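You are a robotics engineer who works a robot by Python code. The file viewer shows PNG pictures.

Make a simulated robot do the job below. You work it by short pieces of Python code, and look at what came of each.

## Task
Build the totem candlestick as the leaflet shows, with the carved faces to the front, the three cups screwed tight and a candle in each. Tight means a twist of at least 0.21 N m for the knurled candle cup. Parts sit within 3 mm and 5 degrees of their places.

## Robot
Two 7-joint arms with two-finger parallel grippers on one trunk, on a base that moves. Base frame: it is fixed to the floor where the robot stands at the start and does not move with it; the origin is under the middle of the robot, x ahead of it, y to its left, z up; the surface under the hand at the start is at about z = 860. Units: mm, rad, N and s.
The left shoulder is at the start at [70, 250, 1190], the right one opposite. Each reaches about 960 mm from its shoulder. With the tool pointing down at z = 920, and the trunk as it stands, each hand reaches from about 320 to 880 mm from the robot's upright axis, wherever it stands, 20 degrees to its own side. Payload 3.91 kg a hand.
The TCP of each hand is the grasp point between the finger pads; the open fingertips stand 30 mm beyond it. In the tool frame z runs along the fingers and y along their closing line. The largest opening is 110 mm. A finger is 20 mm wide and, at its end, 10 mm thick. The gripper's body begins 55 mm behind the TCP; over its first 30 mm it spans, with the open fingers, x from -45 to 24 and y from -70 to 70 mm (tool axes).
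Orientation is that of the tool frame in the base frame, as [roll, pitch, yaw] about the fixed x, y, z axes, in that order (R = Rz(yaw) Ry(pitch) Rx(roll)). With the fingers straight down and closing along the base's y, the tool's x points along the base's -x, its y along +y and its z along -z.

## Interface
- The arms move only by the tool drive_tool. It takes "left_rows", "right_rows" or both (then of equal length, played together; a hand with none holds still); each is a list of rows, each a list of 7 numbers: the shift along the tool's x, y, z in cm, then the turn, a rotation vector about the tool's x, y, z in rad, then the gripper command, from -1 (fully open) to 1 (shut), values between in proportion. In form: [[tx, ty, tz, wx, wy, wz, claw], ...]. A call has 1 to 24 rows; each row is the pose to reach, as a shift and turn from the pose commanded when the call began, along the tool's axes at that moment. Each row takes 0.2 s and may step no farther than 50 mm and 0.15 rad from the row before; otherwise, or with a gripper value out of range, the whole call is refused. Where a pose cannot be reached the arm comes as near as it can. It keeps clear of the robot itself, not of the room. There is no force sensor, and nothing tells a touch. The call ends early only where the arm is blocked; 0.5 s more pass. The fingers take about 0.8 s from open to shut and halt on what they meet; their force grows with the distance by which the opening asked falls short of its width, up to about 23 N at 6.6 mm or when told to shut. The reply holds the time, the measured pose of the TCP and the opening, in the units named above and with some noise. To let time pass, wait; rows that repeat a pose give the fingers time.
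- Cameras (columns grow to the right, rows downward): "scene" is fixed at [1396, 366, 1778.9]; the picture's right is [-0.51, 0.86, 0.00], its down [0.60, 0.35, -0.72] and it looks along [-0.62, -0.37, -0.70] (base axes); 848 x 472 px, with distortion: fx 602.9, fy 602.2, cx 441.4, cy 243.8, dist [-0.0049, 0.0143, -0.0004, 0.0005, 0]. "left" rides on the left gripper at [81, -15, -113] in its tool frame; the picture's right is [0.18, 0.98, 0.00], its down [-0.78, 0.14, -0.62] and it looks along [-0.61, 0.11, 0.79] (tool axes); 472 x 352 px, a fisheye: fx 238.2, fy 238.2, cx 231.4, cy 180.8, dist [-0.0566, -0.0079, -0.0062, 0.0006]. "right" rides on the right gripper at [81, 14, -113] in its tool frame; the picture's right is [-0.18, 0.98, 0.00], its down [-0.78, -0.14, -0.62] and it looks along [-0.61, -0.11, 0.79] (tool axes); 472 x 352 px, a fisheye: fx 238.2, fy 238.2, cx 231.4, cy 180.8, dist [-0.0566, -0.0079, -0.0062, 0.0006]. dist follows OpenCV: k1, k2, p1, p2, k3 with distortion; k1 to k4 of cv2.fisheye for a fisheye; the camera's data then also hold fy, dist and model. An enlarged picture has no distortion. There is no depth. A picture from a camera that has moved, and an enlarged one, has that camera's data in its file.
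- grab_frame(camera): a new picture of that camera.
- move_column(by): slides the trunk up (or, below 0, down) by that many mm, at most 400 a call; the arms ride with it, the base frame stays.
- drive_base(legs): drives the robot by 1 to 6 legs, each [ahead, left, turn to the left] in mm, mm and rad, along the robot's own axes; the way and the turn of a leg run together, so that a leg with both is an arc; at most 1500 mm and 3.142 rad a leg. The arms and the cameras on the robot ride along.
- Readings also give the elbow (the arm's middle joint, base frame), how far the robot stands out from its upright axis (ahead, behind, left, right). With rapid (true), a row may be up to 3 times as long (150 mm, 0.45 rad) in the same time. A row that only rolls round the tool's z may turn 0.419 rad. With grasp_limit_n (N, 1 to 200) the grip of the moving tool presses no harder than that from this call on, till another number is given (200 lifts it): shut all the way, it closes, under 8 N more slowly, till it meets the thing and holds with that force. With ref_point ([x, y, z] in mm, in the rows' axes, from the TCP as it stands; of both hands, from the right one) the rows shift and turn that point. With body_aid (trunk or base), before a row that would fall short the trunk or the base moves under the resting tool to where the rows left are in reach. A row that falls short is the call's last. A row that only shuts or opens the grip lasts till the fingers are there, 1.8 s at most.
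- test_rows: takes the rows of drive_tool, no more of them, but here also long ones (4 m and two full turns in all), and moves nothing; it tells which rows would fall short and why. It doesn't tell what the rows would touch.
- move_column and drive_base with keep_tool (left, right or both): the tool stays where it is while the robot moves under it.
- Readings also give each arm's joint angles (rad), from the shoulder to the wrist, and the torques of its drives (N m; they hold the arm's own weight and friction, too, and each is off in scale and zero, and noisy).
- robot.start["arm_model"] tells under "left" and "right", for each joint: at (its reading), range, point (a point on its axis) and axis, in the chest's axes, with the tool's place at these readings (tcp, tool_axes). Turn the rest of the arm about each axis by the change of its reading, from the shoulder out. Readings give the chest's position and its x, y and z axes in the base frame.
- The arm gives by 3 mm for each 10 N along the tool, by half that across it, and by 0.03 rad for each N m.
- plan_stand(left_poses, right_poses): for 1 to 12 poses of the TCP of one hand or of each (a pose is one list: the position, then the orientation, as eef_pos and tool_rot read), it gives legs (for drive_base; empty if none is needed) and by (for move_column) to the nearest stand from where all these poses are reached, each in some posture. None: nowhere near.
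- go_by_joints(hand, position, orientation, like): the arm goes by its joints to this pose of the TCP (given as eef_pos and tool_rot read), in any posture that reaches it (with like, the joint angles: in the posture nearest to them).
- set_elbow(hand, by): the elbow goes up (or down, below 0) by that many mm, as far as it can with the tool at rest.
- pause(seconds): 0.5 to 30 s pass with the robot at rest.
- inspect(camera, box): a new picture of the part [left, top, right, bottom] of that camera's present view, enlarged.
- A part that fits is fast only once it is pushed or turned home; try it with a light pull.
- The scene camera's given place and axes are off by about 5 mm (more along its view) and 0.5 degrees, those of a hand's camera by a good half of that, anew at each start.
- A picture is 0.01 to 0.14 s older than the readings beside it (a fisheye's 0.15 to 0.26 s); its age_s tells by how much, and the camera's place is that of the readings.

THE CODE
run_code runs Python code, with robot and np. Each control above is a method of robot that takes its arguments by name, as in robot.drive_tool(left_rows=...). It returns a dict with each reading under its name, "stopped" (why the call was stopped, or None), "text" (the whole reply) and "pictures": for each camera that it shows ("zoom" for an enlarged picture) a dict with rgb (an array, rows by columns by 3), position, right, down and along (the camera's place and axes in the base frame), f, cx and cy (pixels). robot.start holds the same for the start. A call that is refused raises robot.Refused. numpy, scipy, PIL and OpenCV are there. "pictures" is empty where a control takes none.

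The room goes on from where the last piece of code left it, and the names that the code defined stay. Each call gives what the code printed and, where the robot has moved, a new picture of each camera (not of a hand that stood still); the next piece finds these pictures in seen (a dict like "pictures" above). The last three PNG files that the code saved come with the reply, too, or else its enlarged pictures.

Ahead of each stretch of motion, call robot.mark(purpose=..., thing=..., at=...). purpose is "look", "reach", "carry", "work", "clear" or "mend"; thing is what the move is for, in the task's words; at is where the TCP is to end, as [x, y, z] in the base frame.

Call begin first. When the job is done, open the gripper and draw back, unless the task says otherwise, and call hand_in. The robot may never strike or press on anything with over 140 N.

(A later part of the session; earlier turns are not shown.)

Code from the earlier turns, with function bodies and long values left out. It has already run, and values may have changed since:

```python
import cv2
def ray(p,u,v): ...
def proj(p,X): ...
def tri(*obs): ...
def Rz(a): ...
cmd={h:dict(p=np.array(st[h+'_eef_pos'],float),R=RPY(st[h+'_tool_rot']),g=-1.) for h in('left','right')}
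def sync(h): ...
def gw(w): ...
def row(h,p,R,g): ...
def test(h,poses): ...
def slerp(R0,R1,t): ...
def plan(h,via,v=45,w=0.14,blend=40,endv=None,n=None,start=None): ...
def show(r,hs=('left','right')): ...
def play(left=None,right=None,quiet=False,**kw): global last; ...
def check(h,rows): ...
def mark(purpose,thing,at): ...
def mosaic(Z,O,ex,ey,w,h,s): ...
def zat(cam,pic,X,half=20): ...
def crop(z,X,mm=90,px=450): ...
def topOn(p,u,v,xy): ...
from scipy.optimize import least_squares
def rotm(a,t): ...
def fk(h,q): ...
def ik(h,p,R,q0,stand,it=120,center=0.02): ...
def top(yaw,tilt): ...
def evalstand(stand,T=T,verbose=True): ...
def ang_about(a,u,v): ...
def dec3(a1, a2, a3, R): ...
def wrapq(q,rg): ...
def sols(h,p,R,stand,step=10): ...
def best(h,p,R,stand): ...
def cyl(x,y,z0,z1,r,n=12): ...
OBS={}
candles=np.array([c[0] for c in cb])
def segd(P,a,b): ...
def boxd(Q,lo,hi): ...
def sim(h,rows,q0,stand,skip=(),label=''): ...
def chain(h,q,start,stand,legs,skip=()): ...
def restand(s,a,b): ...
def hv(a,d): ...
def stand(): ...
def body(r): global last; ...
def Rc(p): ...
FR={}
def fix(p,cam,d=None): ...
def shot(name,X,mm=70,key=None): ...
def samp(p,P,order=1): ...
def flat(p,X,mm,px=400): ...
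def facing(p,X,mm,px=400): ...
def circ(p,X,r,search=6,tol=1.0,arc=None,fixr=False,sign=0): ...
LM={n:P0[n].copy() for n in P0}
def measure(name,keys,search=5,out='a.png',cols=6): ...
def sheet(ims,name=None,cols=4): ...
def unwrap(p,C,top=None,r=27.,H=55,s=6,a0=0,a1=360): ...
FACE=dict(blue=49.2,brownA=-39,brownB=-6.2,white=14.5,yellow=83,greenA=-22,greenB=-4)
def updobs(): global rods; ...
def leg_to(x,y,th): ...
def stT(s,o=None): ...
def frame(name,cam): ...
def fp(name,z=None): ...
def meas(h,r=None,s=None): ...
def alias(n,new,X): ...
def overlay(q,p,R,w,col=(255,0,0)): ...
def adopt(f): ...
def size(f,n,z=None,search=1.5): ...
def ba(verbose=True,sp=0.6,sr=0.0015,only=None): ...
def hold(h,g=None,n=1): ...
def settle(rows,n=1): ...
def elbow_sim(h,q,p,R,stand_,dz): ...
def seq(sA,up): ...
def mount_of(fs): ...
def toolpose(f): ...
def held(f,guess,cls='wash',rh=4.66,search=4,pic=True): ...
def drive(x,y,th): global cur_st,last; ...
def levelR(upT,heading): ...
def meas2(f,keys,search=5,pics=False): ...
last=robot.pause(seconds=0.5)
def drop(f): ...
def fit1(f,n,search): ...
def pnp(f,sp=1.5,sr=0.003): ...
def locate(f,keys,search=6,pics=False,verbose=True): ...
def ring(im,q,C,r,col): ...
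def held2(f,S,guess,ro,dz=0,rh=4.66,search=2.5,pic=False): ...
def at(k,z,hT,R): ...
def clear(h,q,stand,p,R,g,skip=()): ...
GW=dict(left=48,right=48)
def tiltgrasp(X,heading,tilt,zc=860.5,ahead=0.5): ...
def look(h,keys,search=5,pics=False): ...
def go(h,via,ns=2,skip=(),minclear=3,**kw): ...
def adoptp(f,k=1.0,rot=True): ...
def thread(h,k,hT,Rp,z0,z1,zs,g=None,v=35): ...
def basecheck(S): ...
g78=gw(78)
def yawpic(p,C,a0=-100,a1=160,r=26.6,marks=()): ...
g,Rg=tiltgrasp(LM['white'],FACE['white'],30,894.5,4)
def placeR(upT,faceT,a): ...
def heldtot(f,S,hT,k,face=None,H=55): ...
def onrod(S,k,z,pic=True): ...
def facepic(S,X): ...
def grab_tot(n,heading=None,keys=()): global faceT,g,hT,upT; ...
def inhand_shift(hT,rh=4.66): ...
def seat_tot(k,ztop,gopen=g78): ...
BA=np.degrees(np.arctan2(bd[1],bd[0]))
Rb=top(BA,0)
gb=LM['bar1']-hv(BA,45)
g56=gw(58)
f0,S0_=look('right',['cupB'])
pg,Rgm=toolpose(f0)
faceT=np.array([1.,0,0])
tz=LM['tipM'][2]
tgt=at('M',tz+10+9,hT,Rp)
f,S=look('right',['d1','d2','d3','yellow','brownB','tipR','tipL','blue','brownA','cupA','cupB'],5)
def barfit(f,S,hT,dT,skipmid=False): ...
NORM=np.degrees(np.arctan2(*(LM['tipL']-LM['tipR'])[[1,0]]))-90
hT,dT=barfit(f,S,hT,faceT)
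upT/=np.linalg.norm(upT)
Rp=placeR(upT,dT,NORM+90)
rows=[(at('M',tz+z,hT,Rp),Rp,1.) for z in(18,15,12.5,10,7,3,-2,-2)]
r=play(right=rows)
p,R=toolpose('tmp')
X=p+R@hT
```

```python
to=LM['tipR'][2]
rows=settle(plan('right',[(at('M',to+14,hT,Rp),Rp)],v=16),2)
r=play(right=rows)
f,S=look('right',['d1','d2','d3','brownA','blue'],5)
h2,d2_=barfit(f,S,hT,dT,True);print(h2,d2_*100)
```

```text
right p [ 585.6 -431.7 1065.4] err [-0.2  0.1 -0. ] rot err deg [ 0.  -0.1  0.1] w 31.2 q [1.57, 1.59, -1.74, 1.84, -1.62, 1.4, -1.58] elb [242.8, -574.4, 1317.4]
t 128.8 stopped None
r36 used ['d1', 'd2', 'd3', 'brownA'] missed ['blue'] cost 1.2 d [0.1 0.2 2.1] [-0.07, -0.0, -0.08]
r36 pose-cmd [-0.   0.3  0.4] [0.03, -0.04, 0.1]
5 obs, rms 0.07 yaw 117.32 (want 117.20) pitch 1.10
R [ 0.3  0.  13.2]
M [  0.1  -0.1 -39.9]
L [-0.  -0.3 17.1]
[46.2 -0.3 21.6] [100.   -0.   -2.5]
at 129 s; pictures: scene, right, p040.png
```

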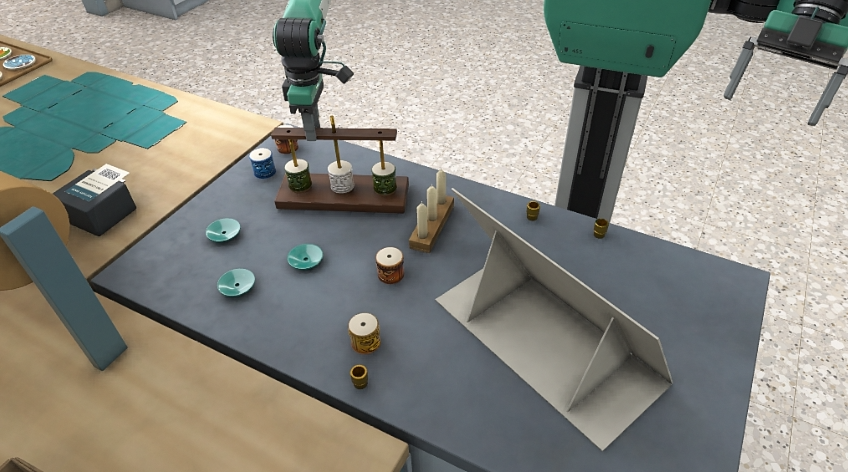

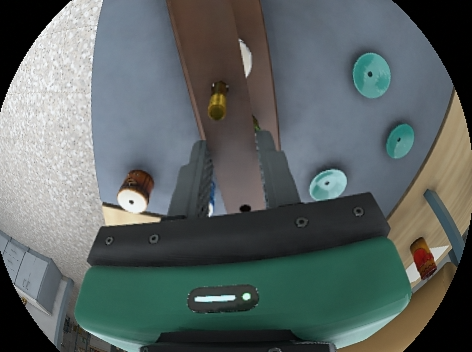

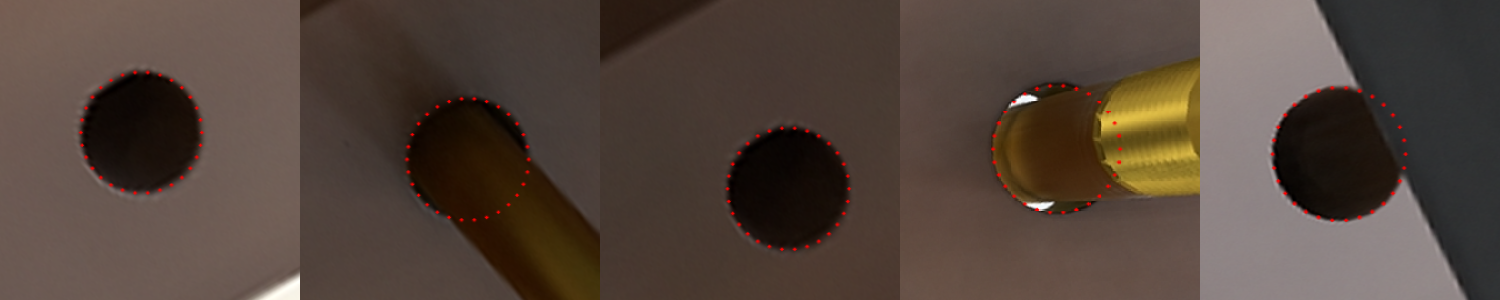

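```python
adoptp(f,0.8);p,R=toolpose(f);hT,dT=h2,d2_
upT=np.cross(dT,np.cross(R.T@[0,0,1],dT));upT/=np.linalg.norm(upT);Rp=placeR(upT,dT,NORM+90)
rows=[(at('M',to+z,hT,Rp),Rp,1.) for z in(13,11,8,4,-2,-10,-20,-28,-32,-32,-32)]
r=play(right=rows)
f,S=look('right',['d1','d2','d3','brownA','blue'],5)
p,R=toolpose(f);X=p+R@hT;q=fp(S,shot(S,X,320));c=facing(q,X,300,1500);im=c['rgb'].copy()
d=R@dT;n_=np.cross([0,0,1],d)
for a in(-135,135):
    for b in(-16,16): cv2.circle(im,tuple(proj(c,X+a*d+b*n_).round().astype(int).tolist()),3,(255,0,0),-1)
sheet([im[480:1100]])
```

```text
right p [ 586.1 -432.7 1017.7] err [ 0.7 -1.7 -1.9] rot err deg [ 0.1 -0.   0.1] w 31.2 q [1.49, 1.56, -1.78, 1.82, -1.67, 1.28, -1.56] elb [254.5, -573.2, 1316.4]
t 131.1 stopped None
r37 used ['d1', 'd2', 'd3', 'brownA'] missed ['blue'] cost 0.8 d [-1.   0.5  0.3] [-0.14, -0.02, 0.04]
r37 pose-cmd [ 1.3 -0.3 -0.2] [0.06, 0.06, 0.03]
at 131 s; pictures: scene, right, p041.png
```

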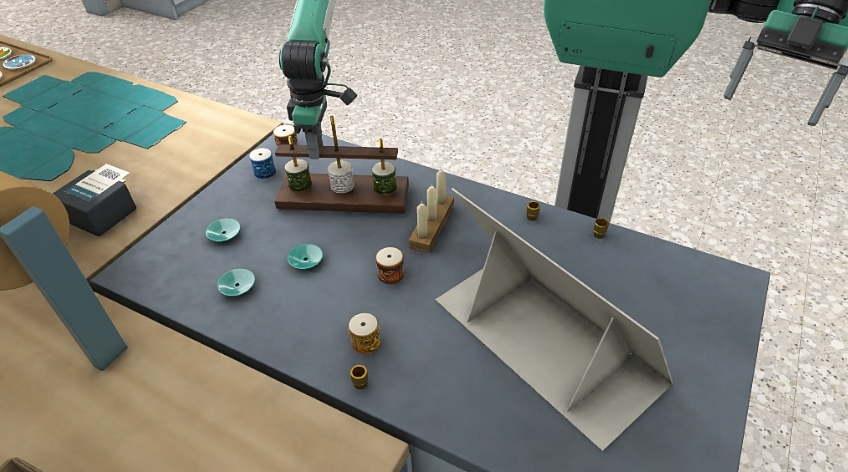

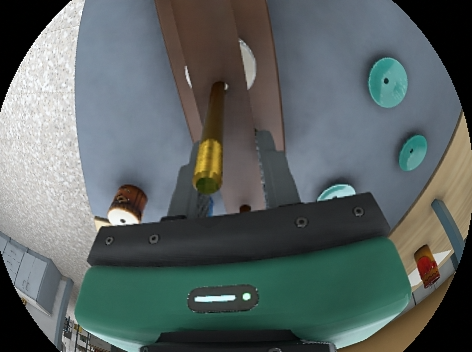

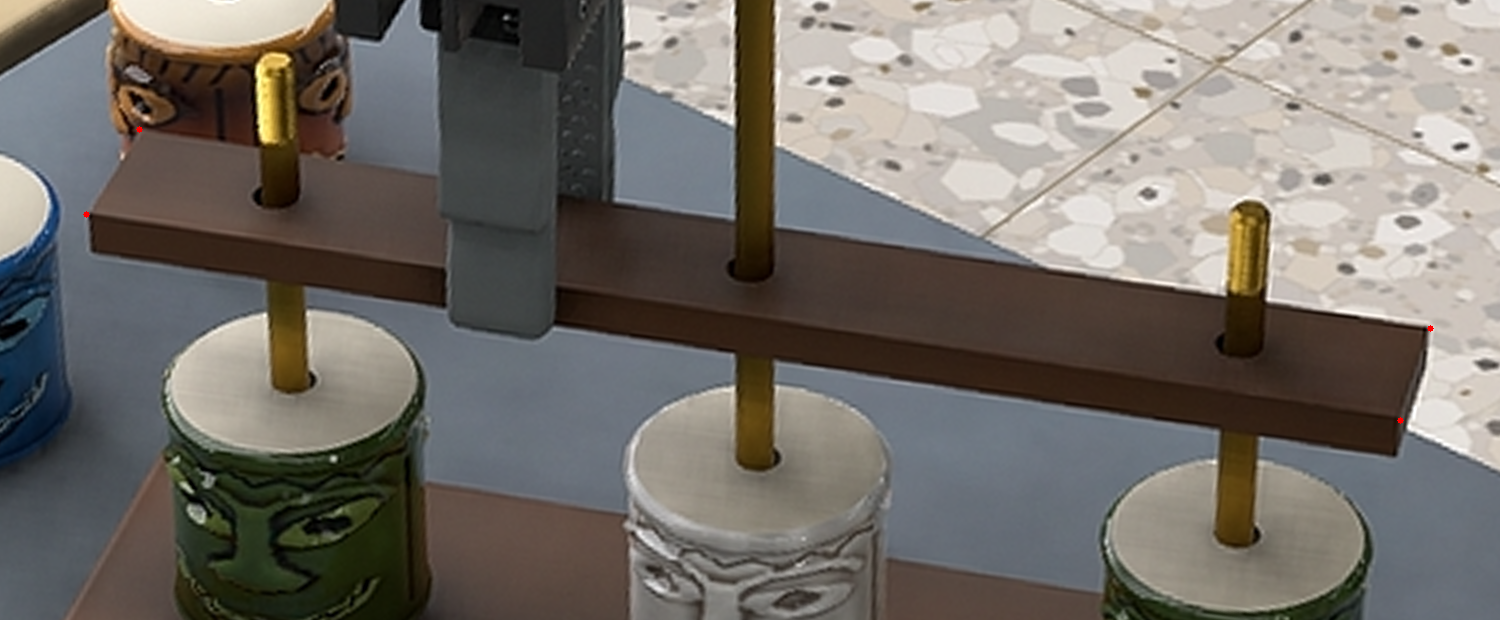

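```python
adoptp(f,0.6)
rows=plan('right',[(at('M',968,hT,Rp),Rp,None,16),(at('M',960.2,hT,Rp),Rp,None,6)],blend=3)
r=play(right=rows+[(rows[-1][0],Rp,1.),(rows[-1][0],Rp,gw(60))])
frame('Sx','scene');basecheck('Sx');X=np.array([*LM['tipM'][:2],950]);sheet([facing(fp('Sx',shot('Sx',X,330)),X,320,1500)['rgb'][450:1150]])
OBS['bar']=np.array([LM['tipM']*[1,1,0]+hv(NORM+90,a)+hv(NORM,b)+[0,0,960] for a in np.arange(-135,136,9) for b in(-16,0,16)])
GW['right']=54;p0=cmd['right']['p']
gA,RA=tiltgrasp(LM['brownA'],-39,30,894.5,4);pR_,RR_=tiltgrasp(LM['tipR'],NORM,30,994.5,4)
gU,RU=tiltgrasp(LM['blue'],49,30,894.5,4);pM_,RM_=tiltgrasp(LM['tipM'],NORM,30,994.5,4)
gB,RB=tiltgrasp(LM['brownB'],-6,15,894.5,7);pL_,RL_=tiltgrasp(LM['tipL'],NORM,15,994.5,7)
viaA=[([*p0[:2],1075],None),((520,-540,1085),top(45,15),g78),(gA+[0,0,100],RA),(gA+[0,0,35],RA,None,30)]
chain('right',last['right_joint angles'],cmd['right'],stand(),[('brownA',viaA),('down',[(gA,None)]),('toR',[(gA+[0,0,170],None,1),(pR_+[-30,-40,120],RR_),(pR_+[0,0,105],RR_),(pR_+[0,0,75],RR_)]),('down',[(pR_,None)]),
 ('blue',[(pR_+[0,0,55],None,g78),(gU+[0,0,150],RU),(gU+[0,0,35],RU)]),('down',[(gU,None)]),('toM',[(gU+[0,0,200],None,1),(pM_+[0,-70,180],RM_),(pM_+[0,0,165],RM_),(pM_+[0,0,135],RM_)]),('down',[(pM_,None)]),
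 ('brownB',[(pM_+[0,0,110],None,g78),(gB+[0,-30,170],RB),(gB+[0,0,35],RB)]),('down',[(gB,None)]),('toL',[(gB+[0,0,170],None,1),(pL_+[0,0,105],RL_),(pL_+[0,0,75],RL_)]),('down',[(pL_,None)])]);
```

```text
right p [ 584.7 -431.3  981.2] err [-0.7 -0.3 -1.8] rot err deg [-0.1 -0.3 -0. ] w 60.0 q [1.43, 1.53, -1.81, 1.8, -1.7, 1.19, -1.54] elb [262.2, -569.0, 1308.8]
t 132.8 stopped None
tips [('R', True, [0.01, -0.0]), ('M', True, [0.04, 0.08]), ('L', True, [-0.02, 0.04])]
brownA rows 24 err 0.0 margin (0.43, 3) q [1.63, 2.02, -2.14, 1.84, -2.26, 0.76, 1.08] elb [  69. -576. 1301.] [(15.7, 'body', 'rodM'), (17.4, 'fing', 'brownA'), (20.0, 'fing', 'bar')]
down rows 1 err 0.0 margin (0.31, 3) q [1.66, 1.98, -2.26, 1.79, -2.34, 0.69, 1.16] elb [  87. -579. 1295.] [(9.4, 'fing', 'brownA'), (38.9, 'fing', 'blue'), (89.6, 'fing', 'plate')]
toR rows 14 err 0.0 margin (0.39, 3) q [1.58, 1.81, -1.73, 1.81, -1.44, 0.93, -0.33] elb [ 154. -584. 1316.] [(4.9, 'fing', 'brownA'), (43.2, 'fing', 'blue'), (46.9, 'fing', 'rodR')]
down rows 3 err 0.0 margin (0.69, 3) q [1.52, 1.76, -1.88, 1.77, -1.44, 0.72, -0.37] elb [ 173. -584. 1317.] [(23.0, 'fing', 'rodR'), (34.7, 'fing', 'bar'), (37.1, 'body', 'rodM')]
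blue rows 8 err 0.0 margin (0.39, 3) q [1.58, 1.64, -2.17, 1.18, -0.7, 0.92, -1.53] elb [ 219. -578. 1309.] [(10.7, 'fing', 'rodR'), (17.8, 'fing', 'blue'), (43.1, 'body', 'rodM')]
down rows 1 err 0.0 margin (0.29, 3) q [1.54, 1.57, -2.28, 1.12, -0.52, 0.85, -1.66] elb [ 244. -572. 1307.] [(9.8, 'fing', 'blue'), (36.0, 'fing', 'brownA'), (41.6, 'fing', 'plate')]
toM rows 12 err 0.0 margin (0.34, 3) q [1.65, 1.88, -1.62, 2.12, -1.56, 1.08, -0.02] elb [ 130. -584. 1312.] [(6.3, 'fing', 'blue'), (47.2, 'fing', 'brownA'), (51.3, 'fing', 'rodM')]
down rows 5 err 0.0 margin (0.39, 4) q [1.52, 1.81, -1.91, 2.06, -1.76, 0.7, 0.02] elb [ 155. -584. 1318.] [(13.6, 'body', 'rodM'), (34.7, 'fing', 'bar'), (44.6, 'fing', 'white')]
brownB rows 12 err 0.0 margin (0.39, 4) q [1.39, 0.92, -1.78, 1.68, -1.99, 1.13, 1.21] elb [ 459. -432. 1270.] [(17.4, 'fing', 'brownB'), (19.5, 'fing', 'rodM'), (49.7, 'body', 'candle2')]
down rows 1 err 0.0 margin (0.77, 3) q [1.33, 0.9, -1.8, 1.64, -2.02, 1.07, 1.22] elb [ 462. -425. 1255.] [(9.1, 'fing', 'brownB'), (38.8, 'body', 'candle2'), (66.2, 'fore', 'leaflet')]
toL rows 11 err 0.0 margin (0.22, 4) q [1.61, 1.69, -1.73, 2.29, -1.74, 1.24, 0.36] elb [ 203. -581. 1316.] [(4.7, 'fing', 'brownB'), (44.4, 'body', 'candle2'), (47.3, 'fing', 'rodL')]
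down rows 3 err 0.0 margin (0.23, 4) q [1.5, 1.65, -1.86, 2.25, -1.9, 1.05, 0.41] elb [ 220. -578. 1316.] [(23.0, 'fing', 'rodL'), (32.8, 'body', 'rodM'), (35.2, 'fing', 'bar')]
at 133 s; pictures: scene, right, p042.png
```

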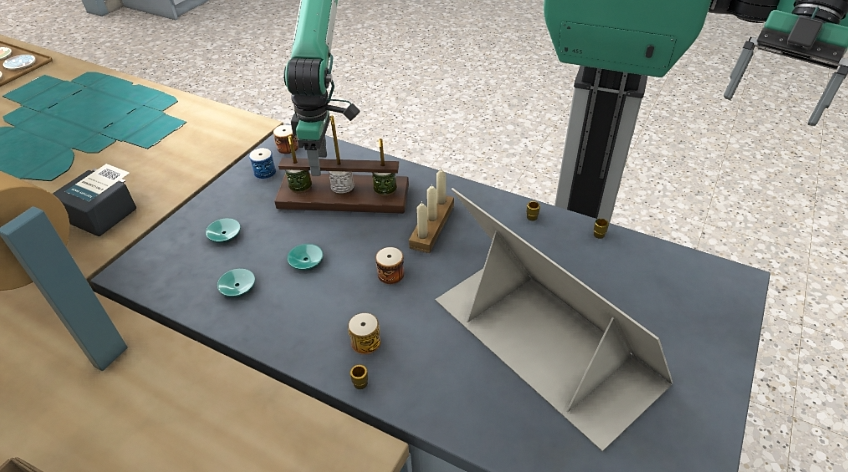

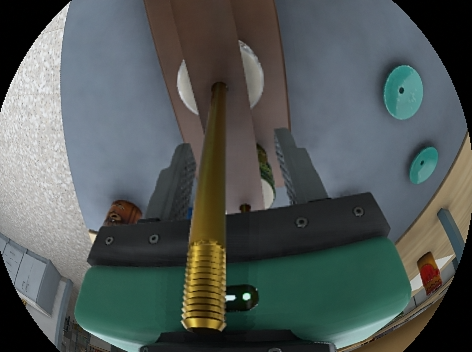

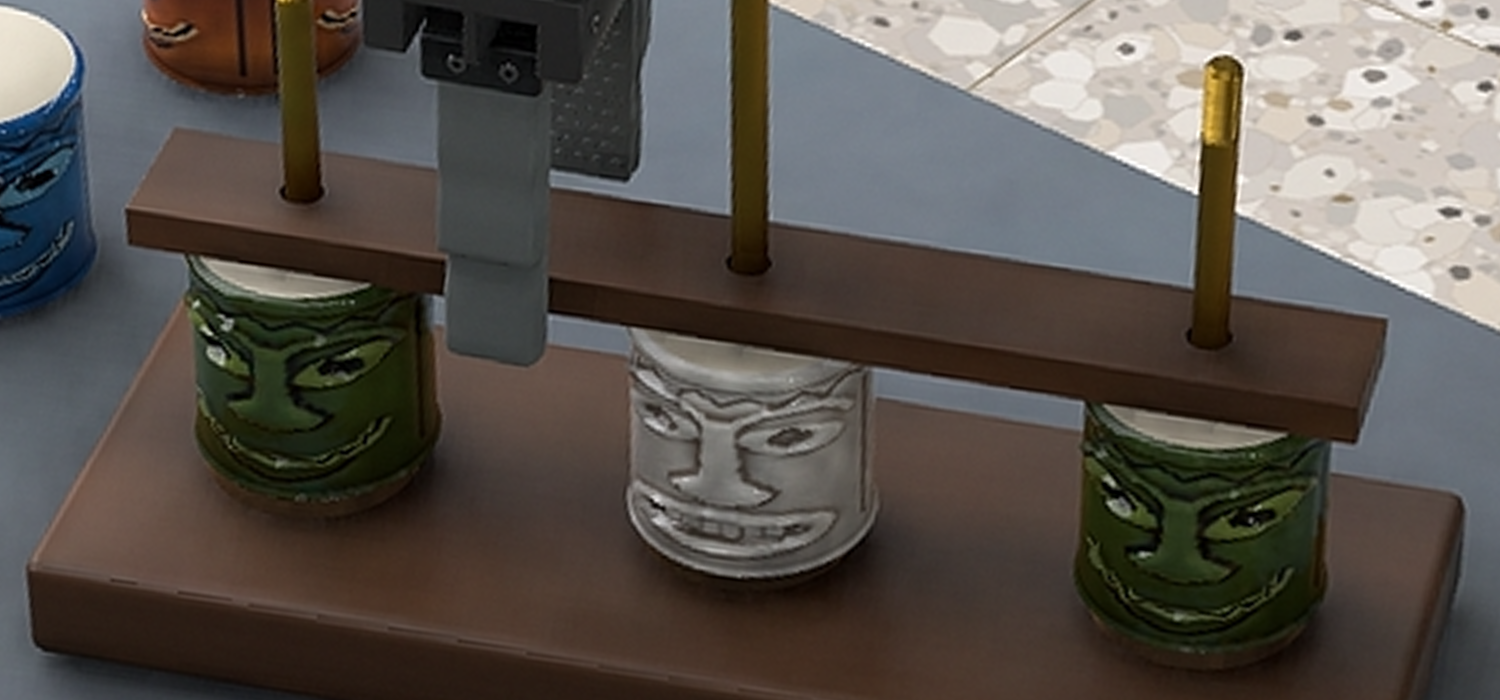

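```python
FACE['blue']=49.2
gU,RU=tiltgrasp(LM['blue'],FACE['blue'],30,894.5,4)
mark('reach','blue totem',gU)
r=go('right',[([*p0[:2],1090],None),(gU+[0,10,150],top(62,26),g78),(gU+[0,0,70],RU),(gU+[0,0,35],RU,None,30)],blend=[22,55,15])
f,S=look('right',['blue','brownA','d1','d2','d3','tipR'])
sheet([yawpic(fp('S',FR['S']['Z']['blue_full']),LM['blue'],-40,140,26.3,marks=[FACE['blue']+k for k in(-81,0,81)]),yawpic(fp('S',FR['S']['Z']['brownA_full']),LM['brownA'],-40,140,26.3,marks=[FACE['brownA']+k for k in(81,99)]),yawpic(fp('S',FR['S']['Z']['brownB_full']),LM['brownB'],-40,140,26.3,marks=[FACE['brownB']+k for k in(0,81,99)])])
```

```text
rows 14 err 0.0 margin (0.49, 3) q [1.47, 1.64, -2.08, 1.18, -0.68, 0.92, -1.55] elb [ 221. -578. 1312.] [(15.6, 'body', 'rodM'), (17.8, 'fing', 'blue'), (19.8, 'fing', 'bar')]
right p [ 577.  -628.2  960.6] err [-1.8 -1.1  0.1] rot err deg [ 0.1 -0.  -0.1] w 78.0 q [1.4, 1.67, -1.97, 1.22, -0.72, 0.92, -1.51] elb [210.2, -583.1, 1305.8]
t 136.2 stopped None
r38 used ['blue'] missed ['brownA'] cost 0.3 d [ 0.6 -0.1  0.9] [-0.0, 0.02, 0.0]
r38 pose-cmd [-1.9 -0.3 -1. ] [0.13, 0.01, -0.05]
at 136 s; pictures: scene, right, p043.png
```

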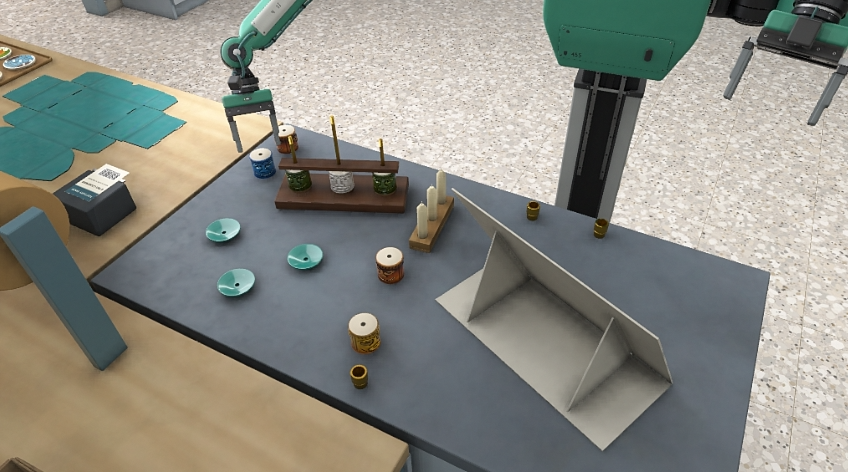

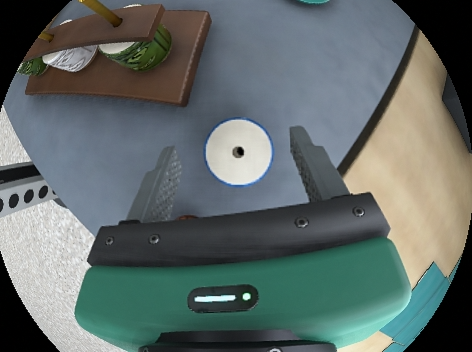

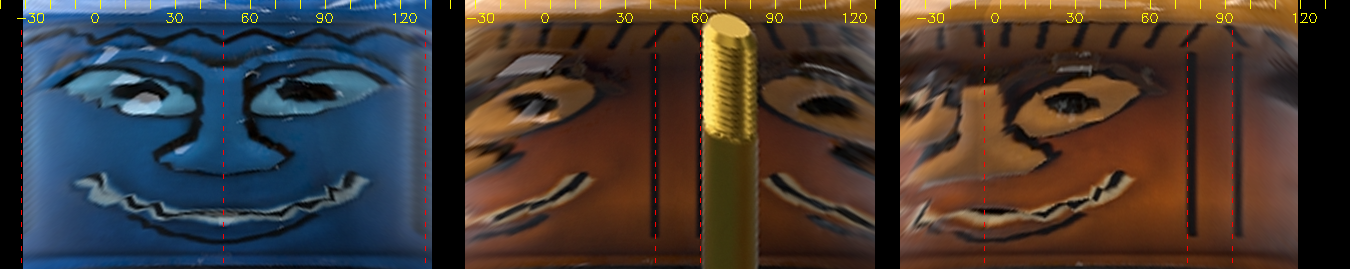

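```python
FACE.update(brownA=-39.2,brownB=-4.6)
adoptp(f,0.8);drop(f)
grab_tot('blue')
Rp=placeR(upT,faceT,NORM);tz=LM['tipM'][2];tgt=at('M',tz+55+9,hT,Rp)
mark('carry','blue totem',at('M',1015,hT,Rp))
r=go('right',[(g+[0,0,200],None,None,42),(tgt+[5,-70,38],Rp),(tgt+[0,0,30],Rp),(tgt,Rp,None,18)],blend=[70,30,14])
f,S=look('right',['d1','d2','d3','yellow','brownB','tipR','tipL','brownA','cupA','cupB'])
hT,bT,Y,q2=heldtot(f,S,hT,'M')
```

```text
right p [ 579.2 -627.2  924.5] err [ 0.4 -0.1 -1. ] rot err deg [-0.2 -0.   0. ] w 54.5 q [1.35, 1.61, -2.03, 1.17, -0.6, 0.85, -1.61] elb [232.1, -578.4, 1304.1]
t 138.4 stopped None
 rows 13 err 0.0 margin (0.39, 4) q [1.41, 1.88, -1.42, 2.12, -1.52, 1.02, -0.02] elb [ 130. -583. 1332.] [(48.4, 'fing', 'brownA'), (48.8, 'fing', 'rodM'), (53.3, 'fing', 'plate')]
right p [ 556.5 -396.2 1157.6] err [ 1.2 -0.8 -0.3] rot err deg [-0.1  0.1 -0. ] w 54.5 q [1.42, 1.88, -1.43, 2.14, -1.53, 1.02, -0.01] elb [130.6, -586.6, 1330.9]
t 141.5 stopped None
r39 used ['d1', 'd2', 'brownB', 'tipR', 'cupA', 'cupB'] missed ['tipL', 'brownA'] cost 0.6 d [0.4 1.1 0.3] [-0.05, 0.02, -0.09]
r39 pose-cmd [-0.  -0.6 -0.7] [0.02, 0.09, -0.01]
top [4.02, -0.22, 14.86] miss 0.09 r 4.67 (1.00) 4.66 (1.00) off [ 0.5 -0.4 62.5]
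bottom hole vs top [-0.2  0.2] (0.93) off [ 0.3 -0.2  7.5]
at 142 s; pictures: scene, right, p044.png
```

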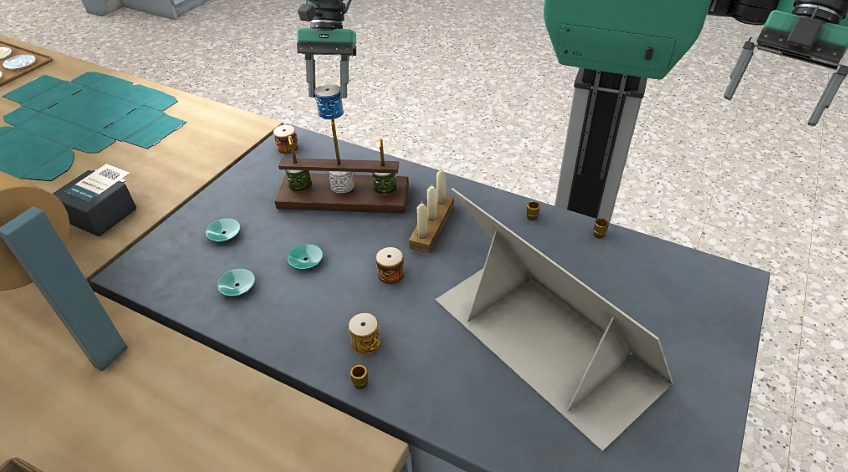

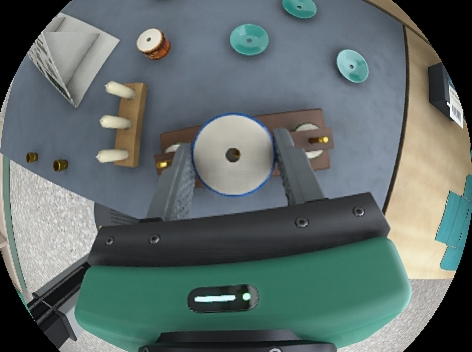

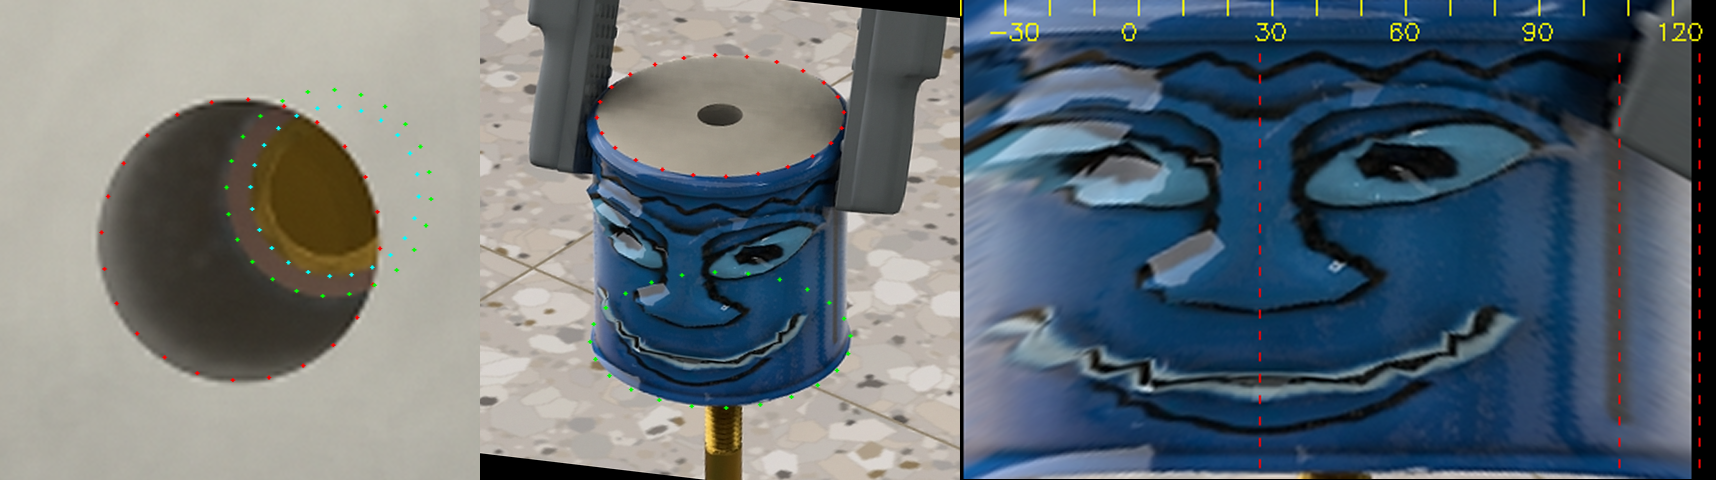

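```python
adoptp(f,0.8);mT=bT+upT*55
seat_tot('M',1014.6)
```

```text
right p [ 555.7 -395.5 1138.1] err [ 0.8  0.3 -0.6] rot err deg [ 0.   0.  -0.1] w 54.5 q [1.4, 1.88, -1.46, 2.14, -1.56, 0.97, -0.01] elb [130.6, -587.4, 1337.1]
t 143.0 stopped None
in hand: shift [-0.   0.1] r 25.53 (0.98) pose-cmd [2.6 1.3 1.2]
 rows 5 err 0.0 margin (0.39, 4) q [1.28, 1.8, -1.7, 2.07, -1.73, 0.66, 0.03] elb [ 161. -584. 1334.] [(13.9, 'body', 'rodM'), (35.0, 'fing', 'bar'), (44.9, 'fing', 'white')]
right p [ 555.4 -396.9 1024. ] err [ 0.5 -1.1 -1.8] rot err deg [-0.3 -0.1  0.1] w 78.3 q [1.27, 1.81, -1.68, 2.09, -1.75, 0.67, 0.05] elb [159.9, -586.1, 1333.9]
t 144.7 stopped None
tips [('R', True, [0.01, -0.01]), ('M', True, [0.01, 0.05]), ('L', True, [-0.02, 0.03])]
top ring off [ 0.2 -0.3] (0.88) -> height 1014.6 side -0.3
at 145 s; pictures: scene, right, p045.png
```

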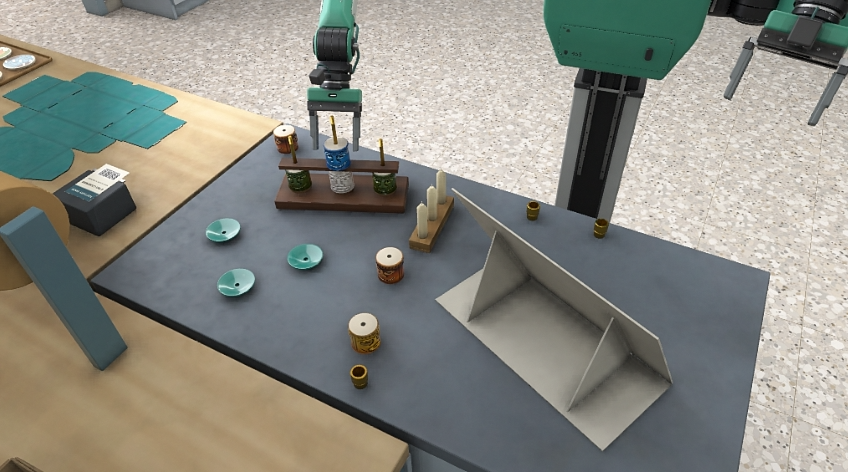

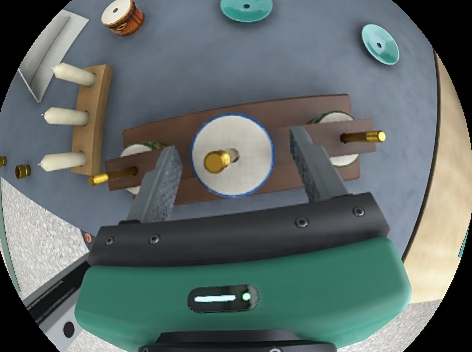

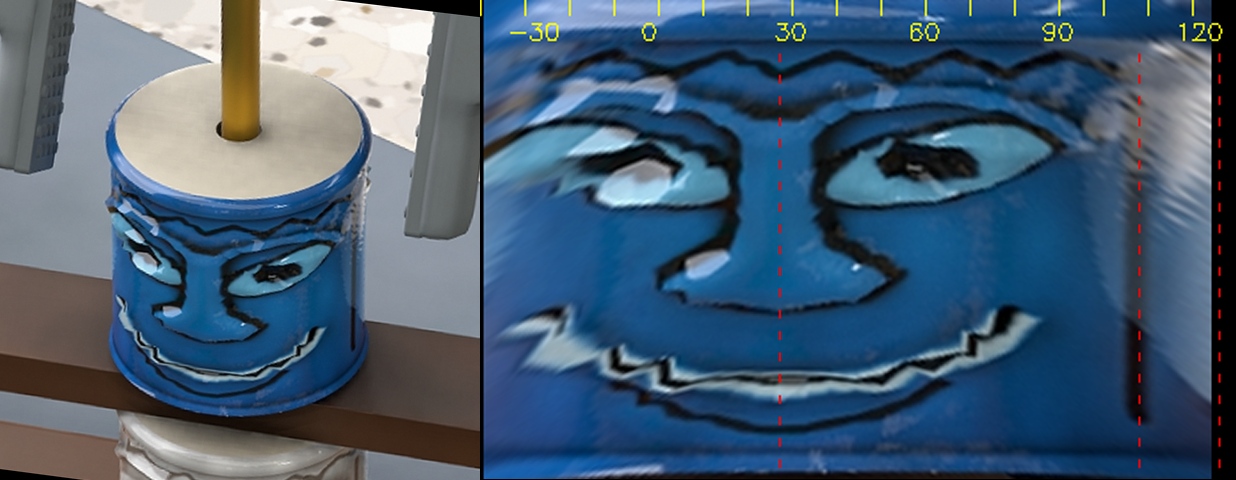

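```python
OBS['blue']=cyl(*LM['tipM'][:2],960,1015,29,24)
gA,RA=tiltgrasp(LM['brownA'],FACE['brownA'],30,894.5,4);p0=cmd['right']['p']
mark('reach','brown totem',gA)
r=go('right',[(p0+hv(NORM,-25)+[0,0,115],None),((500,-540,1110),top(-8,30)),(gA+[0,0,90],RA),(gA+[0,0,35],RA,None,30)],blend=[22,60,25])
f,S=look('right',['brownA','d1','tipR'])
sheet([FR[f]['Z']['brownA']])
```

```text
rows 14 err 0.0 margin (0.36, 4) q [1.37, 1.97, -1.99, 1.84, -2.26, 0.67, 1.19] elb [  91. -580. 1335.] [(10.4, 'fing', 'blue'), (17.4, 'fing', 'brownA'), (28.9, 'body', 'rodM')]
right p [ 468.  -633.3  959.8] err [-1.6 -1.5 -0.7] rot err deg [-0.  -0.2 -0.2] w 78.3 q [1.41, 1.99, -2.0, 1.86, -2.27, 0.69, 1.19] elb [81.4, -581.8, 1327.6]
t 148.1 stopped None
r40 used ['brownA', 'd1'] missed [] cost 1.1 d [0.9 0.9 1.6] [-0.04, 0.03, 0.06]
r40 pose-cmd [-1.6 -0.6 -0.2] [-0.0, -0.14, -0.2]
at 148 s; pictures: scene, right, p046.png
```

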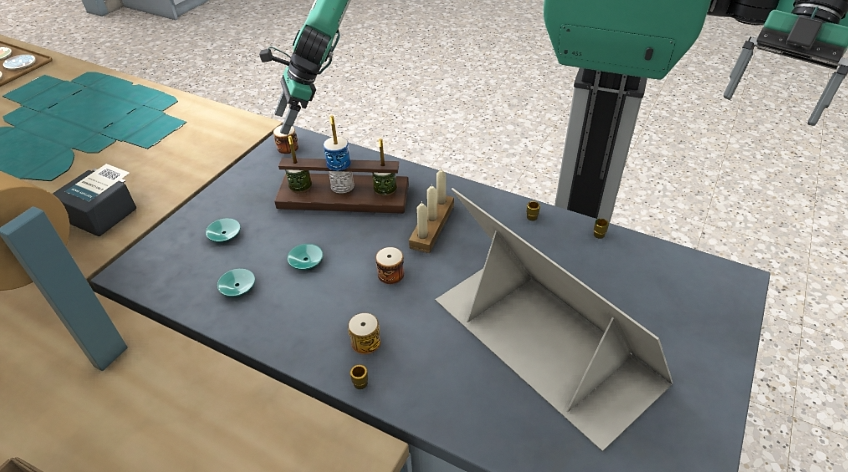

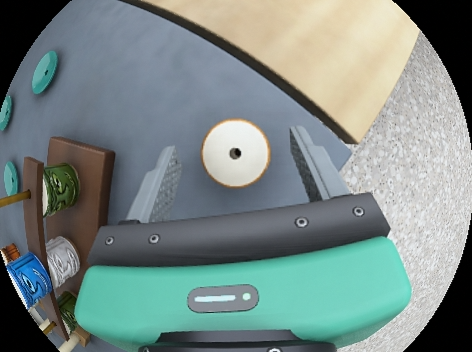

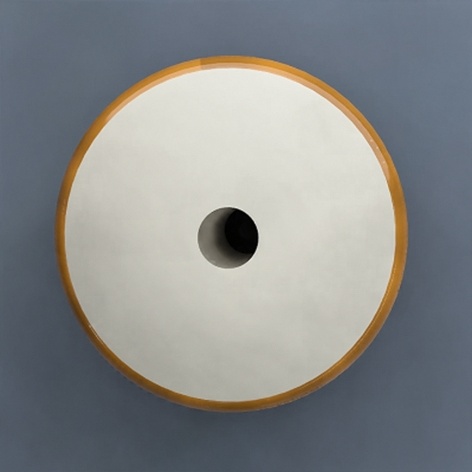

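```python
adoptp(f,0.8);drop(f)
grab_tot('brownA')
Rp=placeR(upT,faceT,NORM);tz=LM['tipR'][2];tgt=at('R',tz+55+9,hT,Rp)
mark('carry','brown totem',at('R',1015,hT,Rp))
r=go('right',[(g+[5,5,150],top(-30,30),None,42),(tgt+[-35,-45,38],Rp),(tgt+[0,0,30],Rp),(tgt,Rp,None,18)],blend=[70,25,14])
f,S=look('right',['d1','d2','d3','yellow','brownB','tipM','tipL','cupA','cupB'])
hT,bT,Y,q2=heldtot(f,S,hT,'R')
```

```text
right p [ 471.  -633.   926.7] err [ 1.4 -1.2  1.2] rot err deg [-0.3 -0.2  0.2] w 54.5 q [1.42, 1.93, -2.1, 1.81, -2.36, 0.63, 1.29] elb [106.1, -589.3, 1317.7]
t 150.3 stopped None
 rows 14 err 0.0 margin (0.48, 2) q [1.35, 1.82, -1.53, 1.82, -1.39, 0.88, -0.35] elb [ 155. -584. 1333.] [(48.7, 'fing', 'rodR'), (56.4, 'fing', 'rodM'), (66.5, 'fing', 'blue')]
right p [ 602.1 -482.5 1103. ] err [1.2 1.8 0.2] rot err deg [ 0.  -0.1 -0.1] w 54.5 q [1.31, 1.83, -1.48, 1.84, -1.39, 0.89, -0.33] elb [153.4, -585.5, 1331.0]
t 153.7 stopped None
r41 used ['d1', 'd2', 'brownB', 'tipM', 'tipL', 'cupA'] missed [] cost 3.4 d [0.2 2.9 0.3] [0.11, -0.02, 0.01]
r41 pose-cmd [0.  1.  0.6] [-0.0, -0.07, -0.04]
top [3.73, -0.36, 16.38] miss 0.01 r 4.62 (1.00) 4.63 (1.00) off [ 1.   1.6 62.4]
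bottom hole vs top [0.4 0.1] (0.93) off [1.4 1.7 7.4]
at 154 s; pictures: scene, right, p047.png
```

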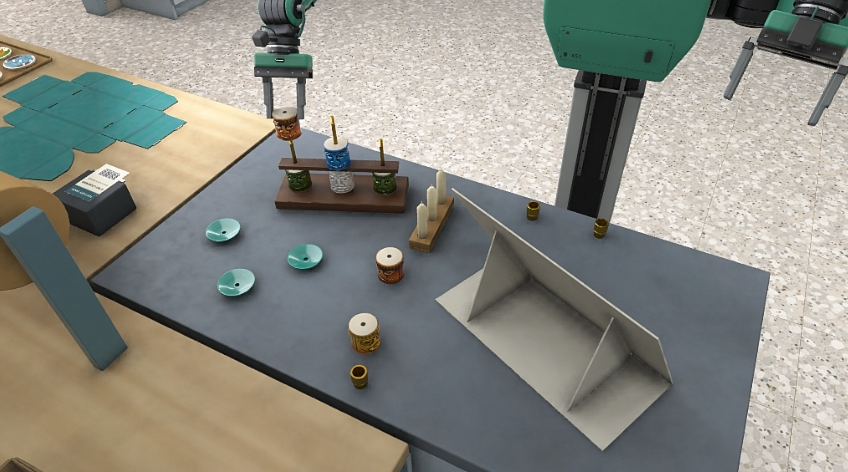

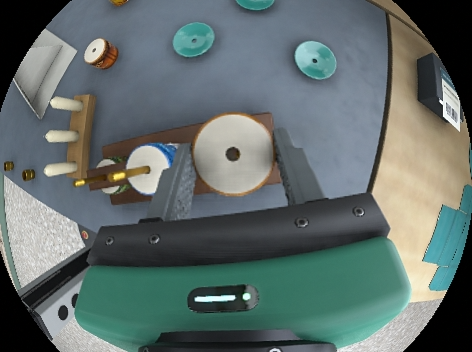

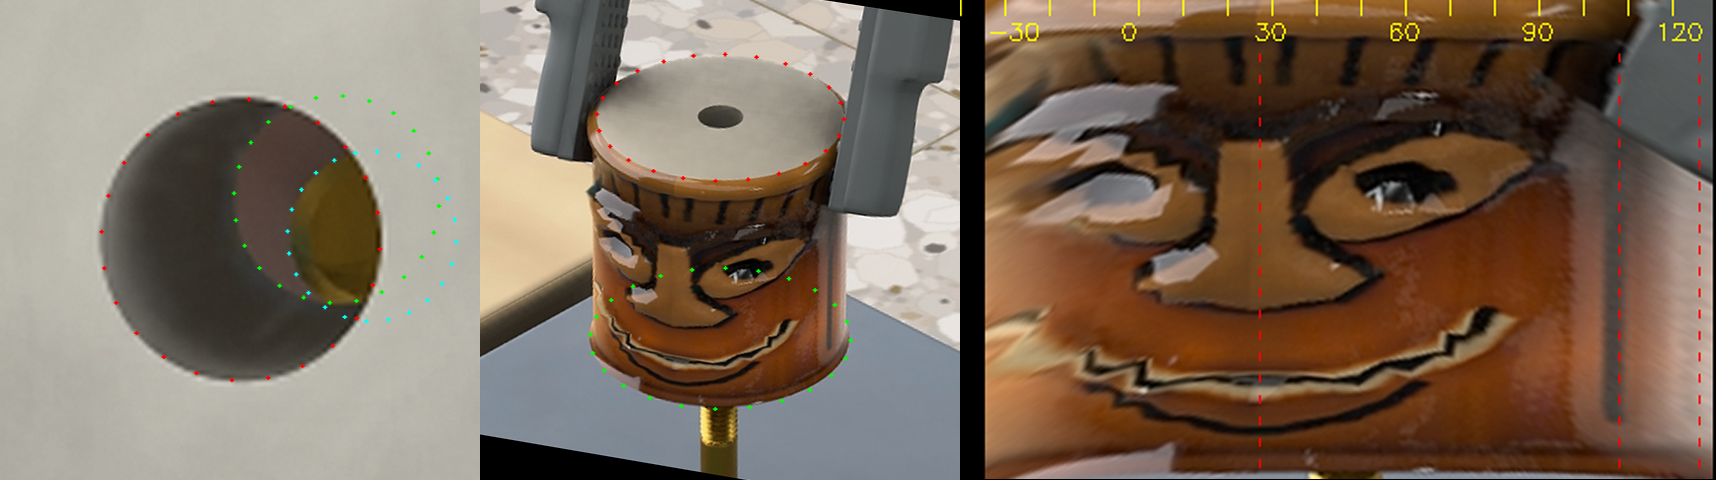

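```python
adoptp(f,0.8);mT=bT+upT*55;Rp=Rz(0.5)@Rp
seat_tot('R',1014.8)
```

```text
right p [ 599.1 -484.  1086. ] err [-0.5  1.1  1. ] rot err deg [ 0.1  0.  -0.1] w 54.5 q [1.34, 1.82, -1.55, 1.83, -1.39, 0.85, -0.36] elb [152.9, -585.8, 1328.0]
t 155.1 stopped None
in hand: shift [0.1 0.1] r 25.56 (0.97) pose-cmd [ 0.3  0.7 -0.4]
 rows 4 err 0.0 margin (0.71, 4) q [1.29, 1.77, -1.67, 1.77, -1.38, 0.7, -0.4] elb [ 174. -583. 1326.] [(22.7, 'fing', 'rodR'), (30.8, 'fing', 'blue'), (36.8, 'fing', 'bar')]
right p [ 601.1 -486.2 1028. ] err [ 1.5 -1.1  0.7] rot err deg [ 0.1  0.  -0.1] w 78.3 q [1.27, 1.78, -1.64, 1.79, -1.38, 0.7, -0.39] elb [171.0, -586.2, 1327.5]
t 156.6 stopped None
tips [('R', True, [0.0, 0.02]), ('M', True, [0.02, 0.07]), ('L', True, [-0.02, 0.03])]
top ring off [0.8 0. ] (0.92) -> height 1014.4 side -0.6
at 157 s; pictures: scene, right, p048.png
```

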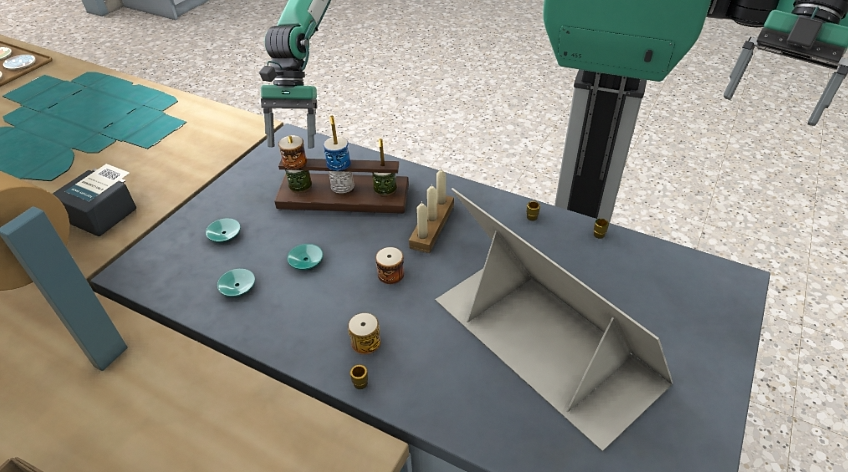

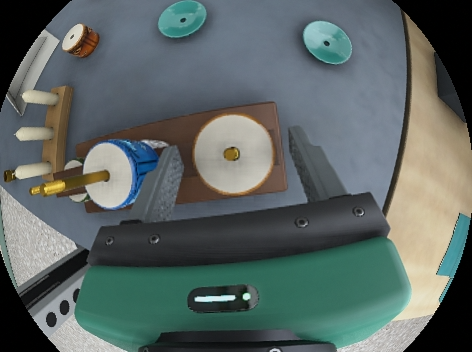

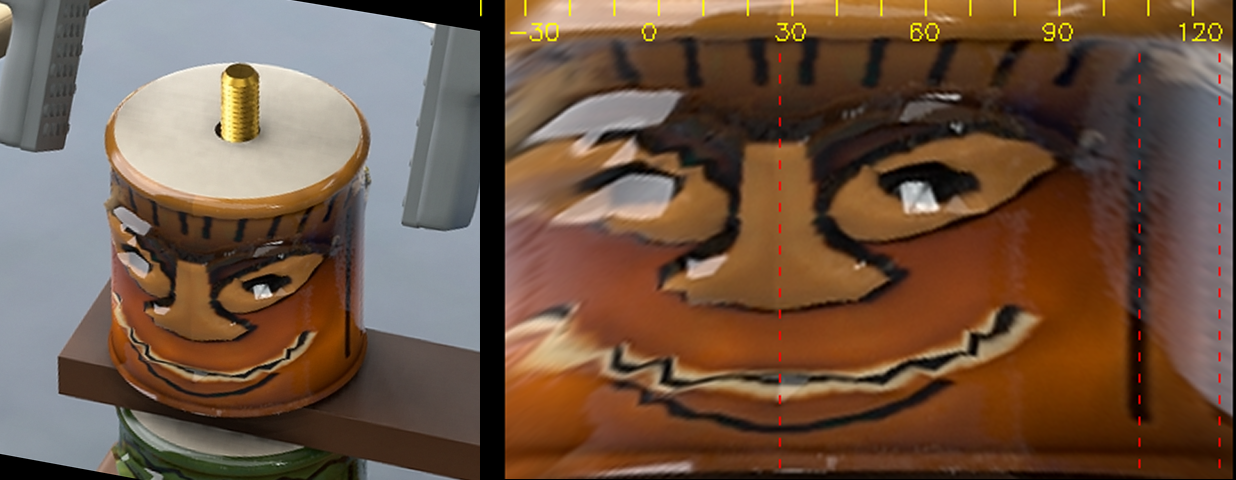

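```python
OBS['brownA']=cyl(*LM['tipR'][:2],960,1015,29,24);p0=cmd['right']['p']
for tl in(30,25,20):
    gB,RB=tiltgrasp(LM['brownB'],FACE['brownB'],tl,894.5,5)
    via=[(p0+[0,0,85],None),((720,-380,1110),top(12,tl)),(gB+[0,-15,130],RB),(gB+[0,0,35],RB,None,30)]
    chain('right',last['right_joint angles'],cmd['right'],stand(),[('brownB',via),('down',[(gB,None)])])
# candle wicks in the scene camera and the last hand picture
frame('rc','right');frame('Sx','scene');locate('rc',['d1','d2','brownB','tipM','tipL','cupA'])
ims=[];CZ={}
for i in range(3):
    X=candles[i]+[0,0,-8]
    for ff in('Sx','rc'):
        c=facing(fp(ff,shot(ff,X,60)),X,40,320);CZ[ff,i]=c;ims.append(c['rgb'])
sheet(ims,cols=6)
```

```text
brownB rows 14 err 0.0 margin (0.46, 5) q [1.16, 0.99, -1.54, 1.84, -2.4, 1.17, 1.34] elb [ 428. -455. 1218.] [(11.0, 'fing', 'brownA'), (17.3, 'fing', 'brownB'), (23.1, 'fing', 'blue')]
down rows 1 err 0.0 margin (0.41, 5) q [1.11, 0.96, -1.56, 1.79, -2.45, 1.12, 1.37] elb [ 429. -449. 1203.] [(9.0, 'fing', 'brownB'), (10.9, 'body', 'candle2'), (57.4, 'fore', 'rodL')]
brownB rows 14 err 0.0 margin (0.59, 5) q [1.18, 0.97, -1.52, 1.79, -2.28, 1.19, 1.26] elb [ 433. -451. 1220.] [(10.9, 'fing', 'brownA'), (17.3, 'fing', 'brownB'), (23.1, 'fing', 'blue')]
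down rows 1 err 0.0 margin (0.54, 5) q [1.13, 0.95, -1.55, 1.75, -2.32, 1.13, 1.28] elb [ 434. -444. 1206.] [(9.0, 'fing', 'brownB'), (21.4, 'body', 'candle2'), (57.3, 'fore', 'rodM')]
brownB rows 14 err 0.0 margin (0.68, 6) q [1.19, 0.96, -1.51, 1.74, -2.16, 1.22, 1.19] elb [ 438. -445. 1221.] [(10.9, 'fing', 'brownA'), (17.3, 'fing', 'brownB'), (23.1, 'fing', 'blue')]
down rows 1 err 0.0 margin (0.66, 5) q [1.14, 0.93, -1.53, 1.7, -2.2, 1.16, 1.2] elb [ 439. -439. 1207.] [(9.0, 'fing', 'brownB'), (31.4, 'body', 'candle2'), (56.9, 'fore', 'rodM')]
rc used ['d1', 'd2', 'brownB', 'tipL', 'cupA'] missed ['tipM'] cost 1.9 d [-0.1  1.4  1.9] [-0.04, -0.0, -0.06]
at 157 s; pictures: p049.png
```

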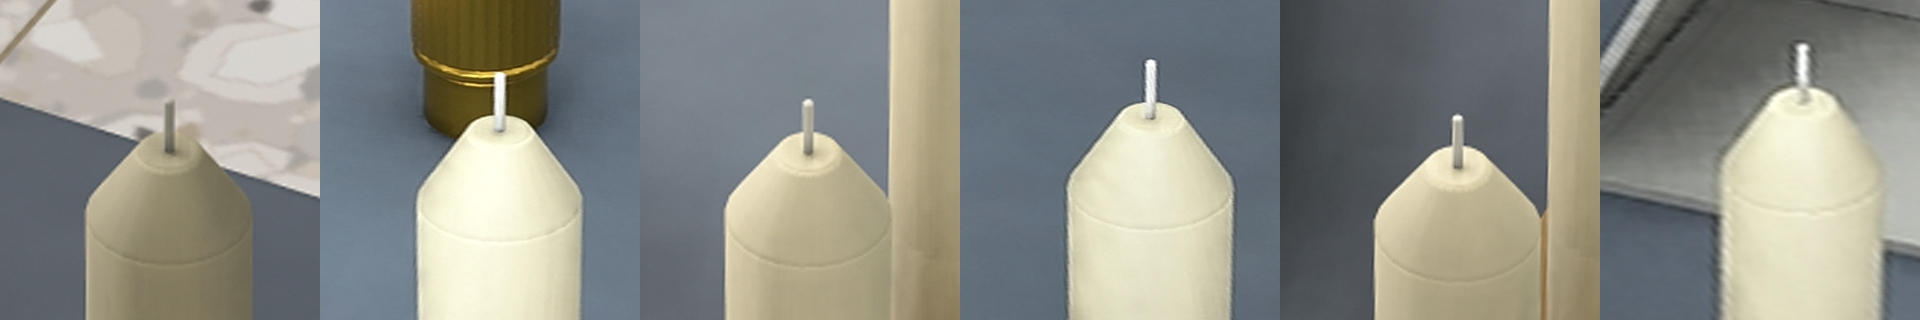

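```python
pts=[((169,152),(180,130)),((168,153),(191,118)),((177,167),(203,103))]
wick=[]
for i,(a,b) in enumerate(pts):
    X,d=tri((CZ['Sx',i],*a),(CZ['rc',i],*b));wick.append(X);print(X,np.round(d,2))
    OBS['candle%d'%i]=np.vstack([cyl(*X[:2],880,X[2]-10,10.5),cyl(*X[:2],X[2]-10,X[2],7),cyl(*X[:2],X[2],X[2]+9,1,3)])
drop('rc')
def grab_tot(n,heading=None,tilt=30):
    global upT,faceT,hT,g
    hd=FACE[n] if heading is None else heading
    g,Rg=tiltgrasp(LM[n],hd,tilt,894.5,4)
    rows=plan('right',[(g,Rg)],v=16)+[(g,Rg,cmd['right']['g']),(g,Rg,1.)]
    sim('right',rows[:-1],last['right_joint angles'],stand())
    r=play(right=rows,grasp_limit_n=18)
    assert 49<r['right_gripper_width']<59
    frame('tmp','right');pg,Rgm=toolpose('tmp');upT=Rgm.T@[0,0,1];faceT=Rgm.T@hv(FACE[n],1)
    hT=Rg.T@(LM[n]-g);hT[1]=-0.3;OBS.pop(n)
gB,RB=tiltgrasp(LM['brownB'],FACE['brownB'],28,894.5,4)
mark('reach','brown totem',gB)
r=go('right',[(p0+[0,0,85],None),((720,-380,1110),top(12,28)),(gB+[0,-15,130],RB),(gB+[0,0,35],RB,None,30)],blend=[22,70,45])
f,S=look('right',['brownB','yellow','cupC','d2','d3'])
sheet([FR[f]['Z']['brownB']])
```

```text
[ 486.8 -168.4  973.2] [0.1 0.1]
[ 545.6 -156.8  973.2] [0. 0.]
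[ 604.4 -145.2  973.2] [0.1 0.1]
 rows 14 err 0.0 margin (0.51, 5) q [1.17, 0.98, -1.53, 1.82, -2.35, 1.17, 1.31] elb [ 430. -453. 1218.] [(11.0, 'fing', 'brownA'), (17.3, 'fing', 'brownB'), (23.1, 'fing', 'blue')]
right p [ 706.2 -153.7  960.8] err [-0.6 -0.1  0.1] rot err deg [-0.3  0.2 -0.1] w 78.3 q [1.22, 0.98, -1.59, 1.84, -2.34, 1.18, 1.33] elb [433.7, -460.8, 1224.6]
t 160.7 stopped None
r42 used ['brownB', 'yellow', 'd2'] missed [] cost 0.6 d [0.3 1.2 0.2] [-0.05, 0.01, -0.05]
r42 pose-cmd [-1.9 -0.1  0.7] [-0.24, 0.27, 0.05]
at 161 s; pictures: scene, right, p050.png
```

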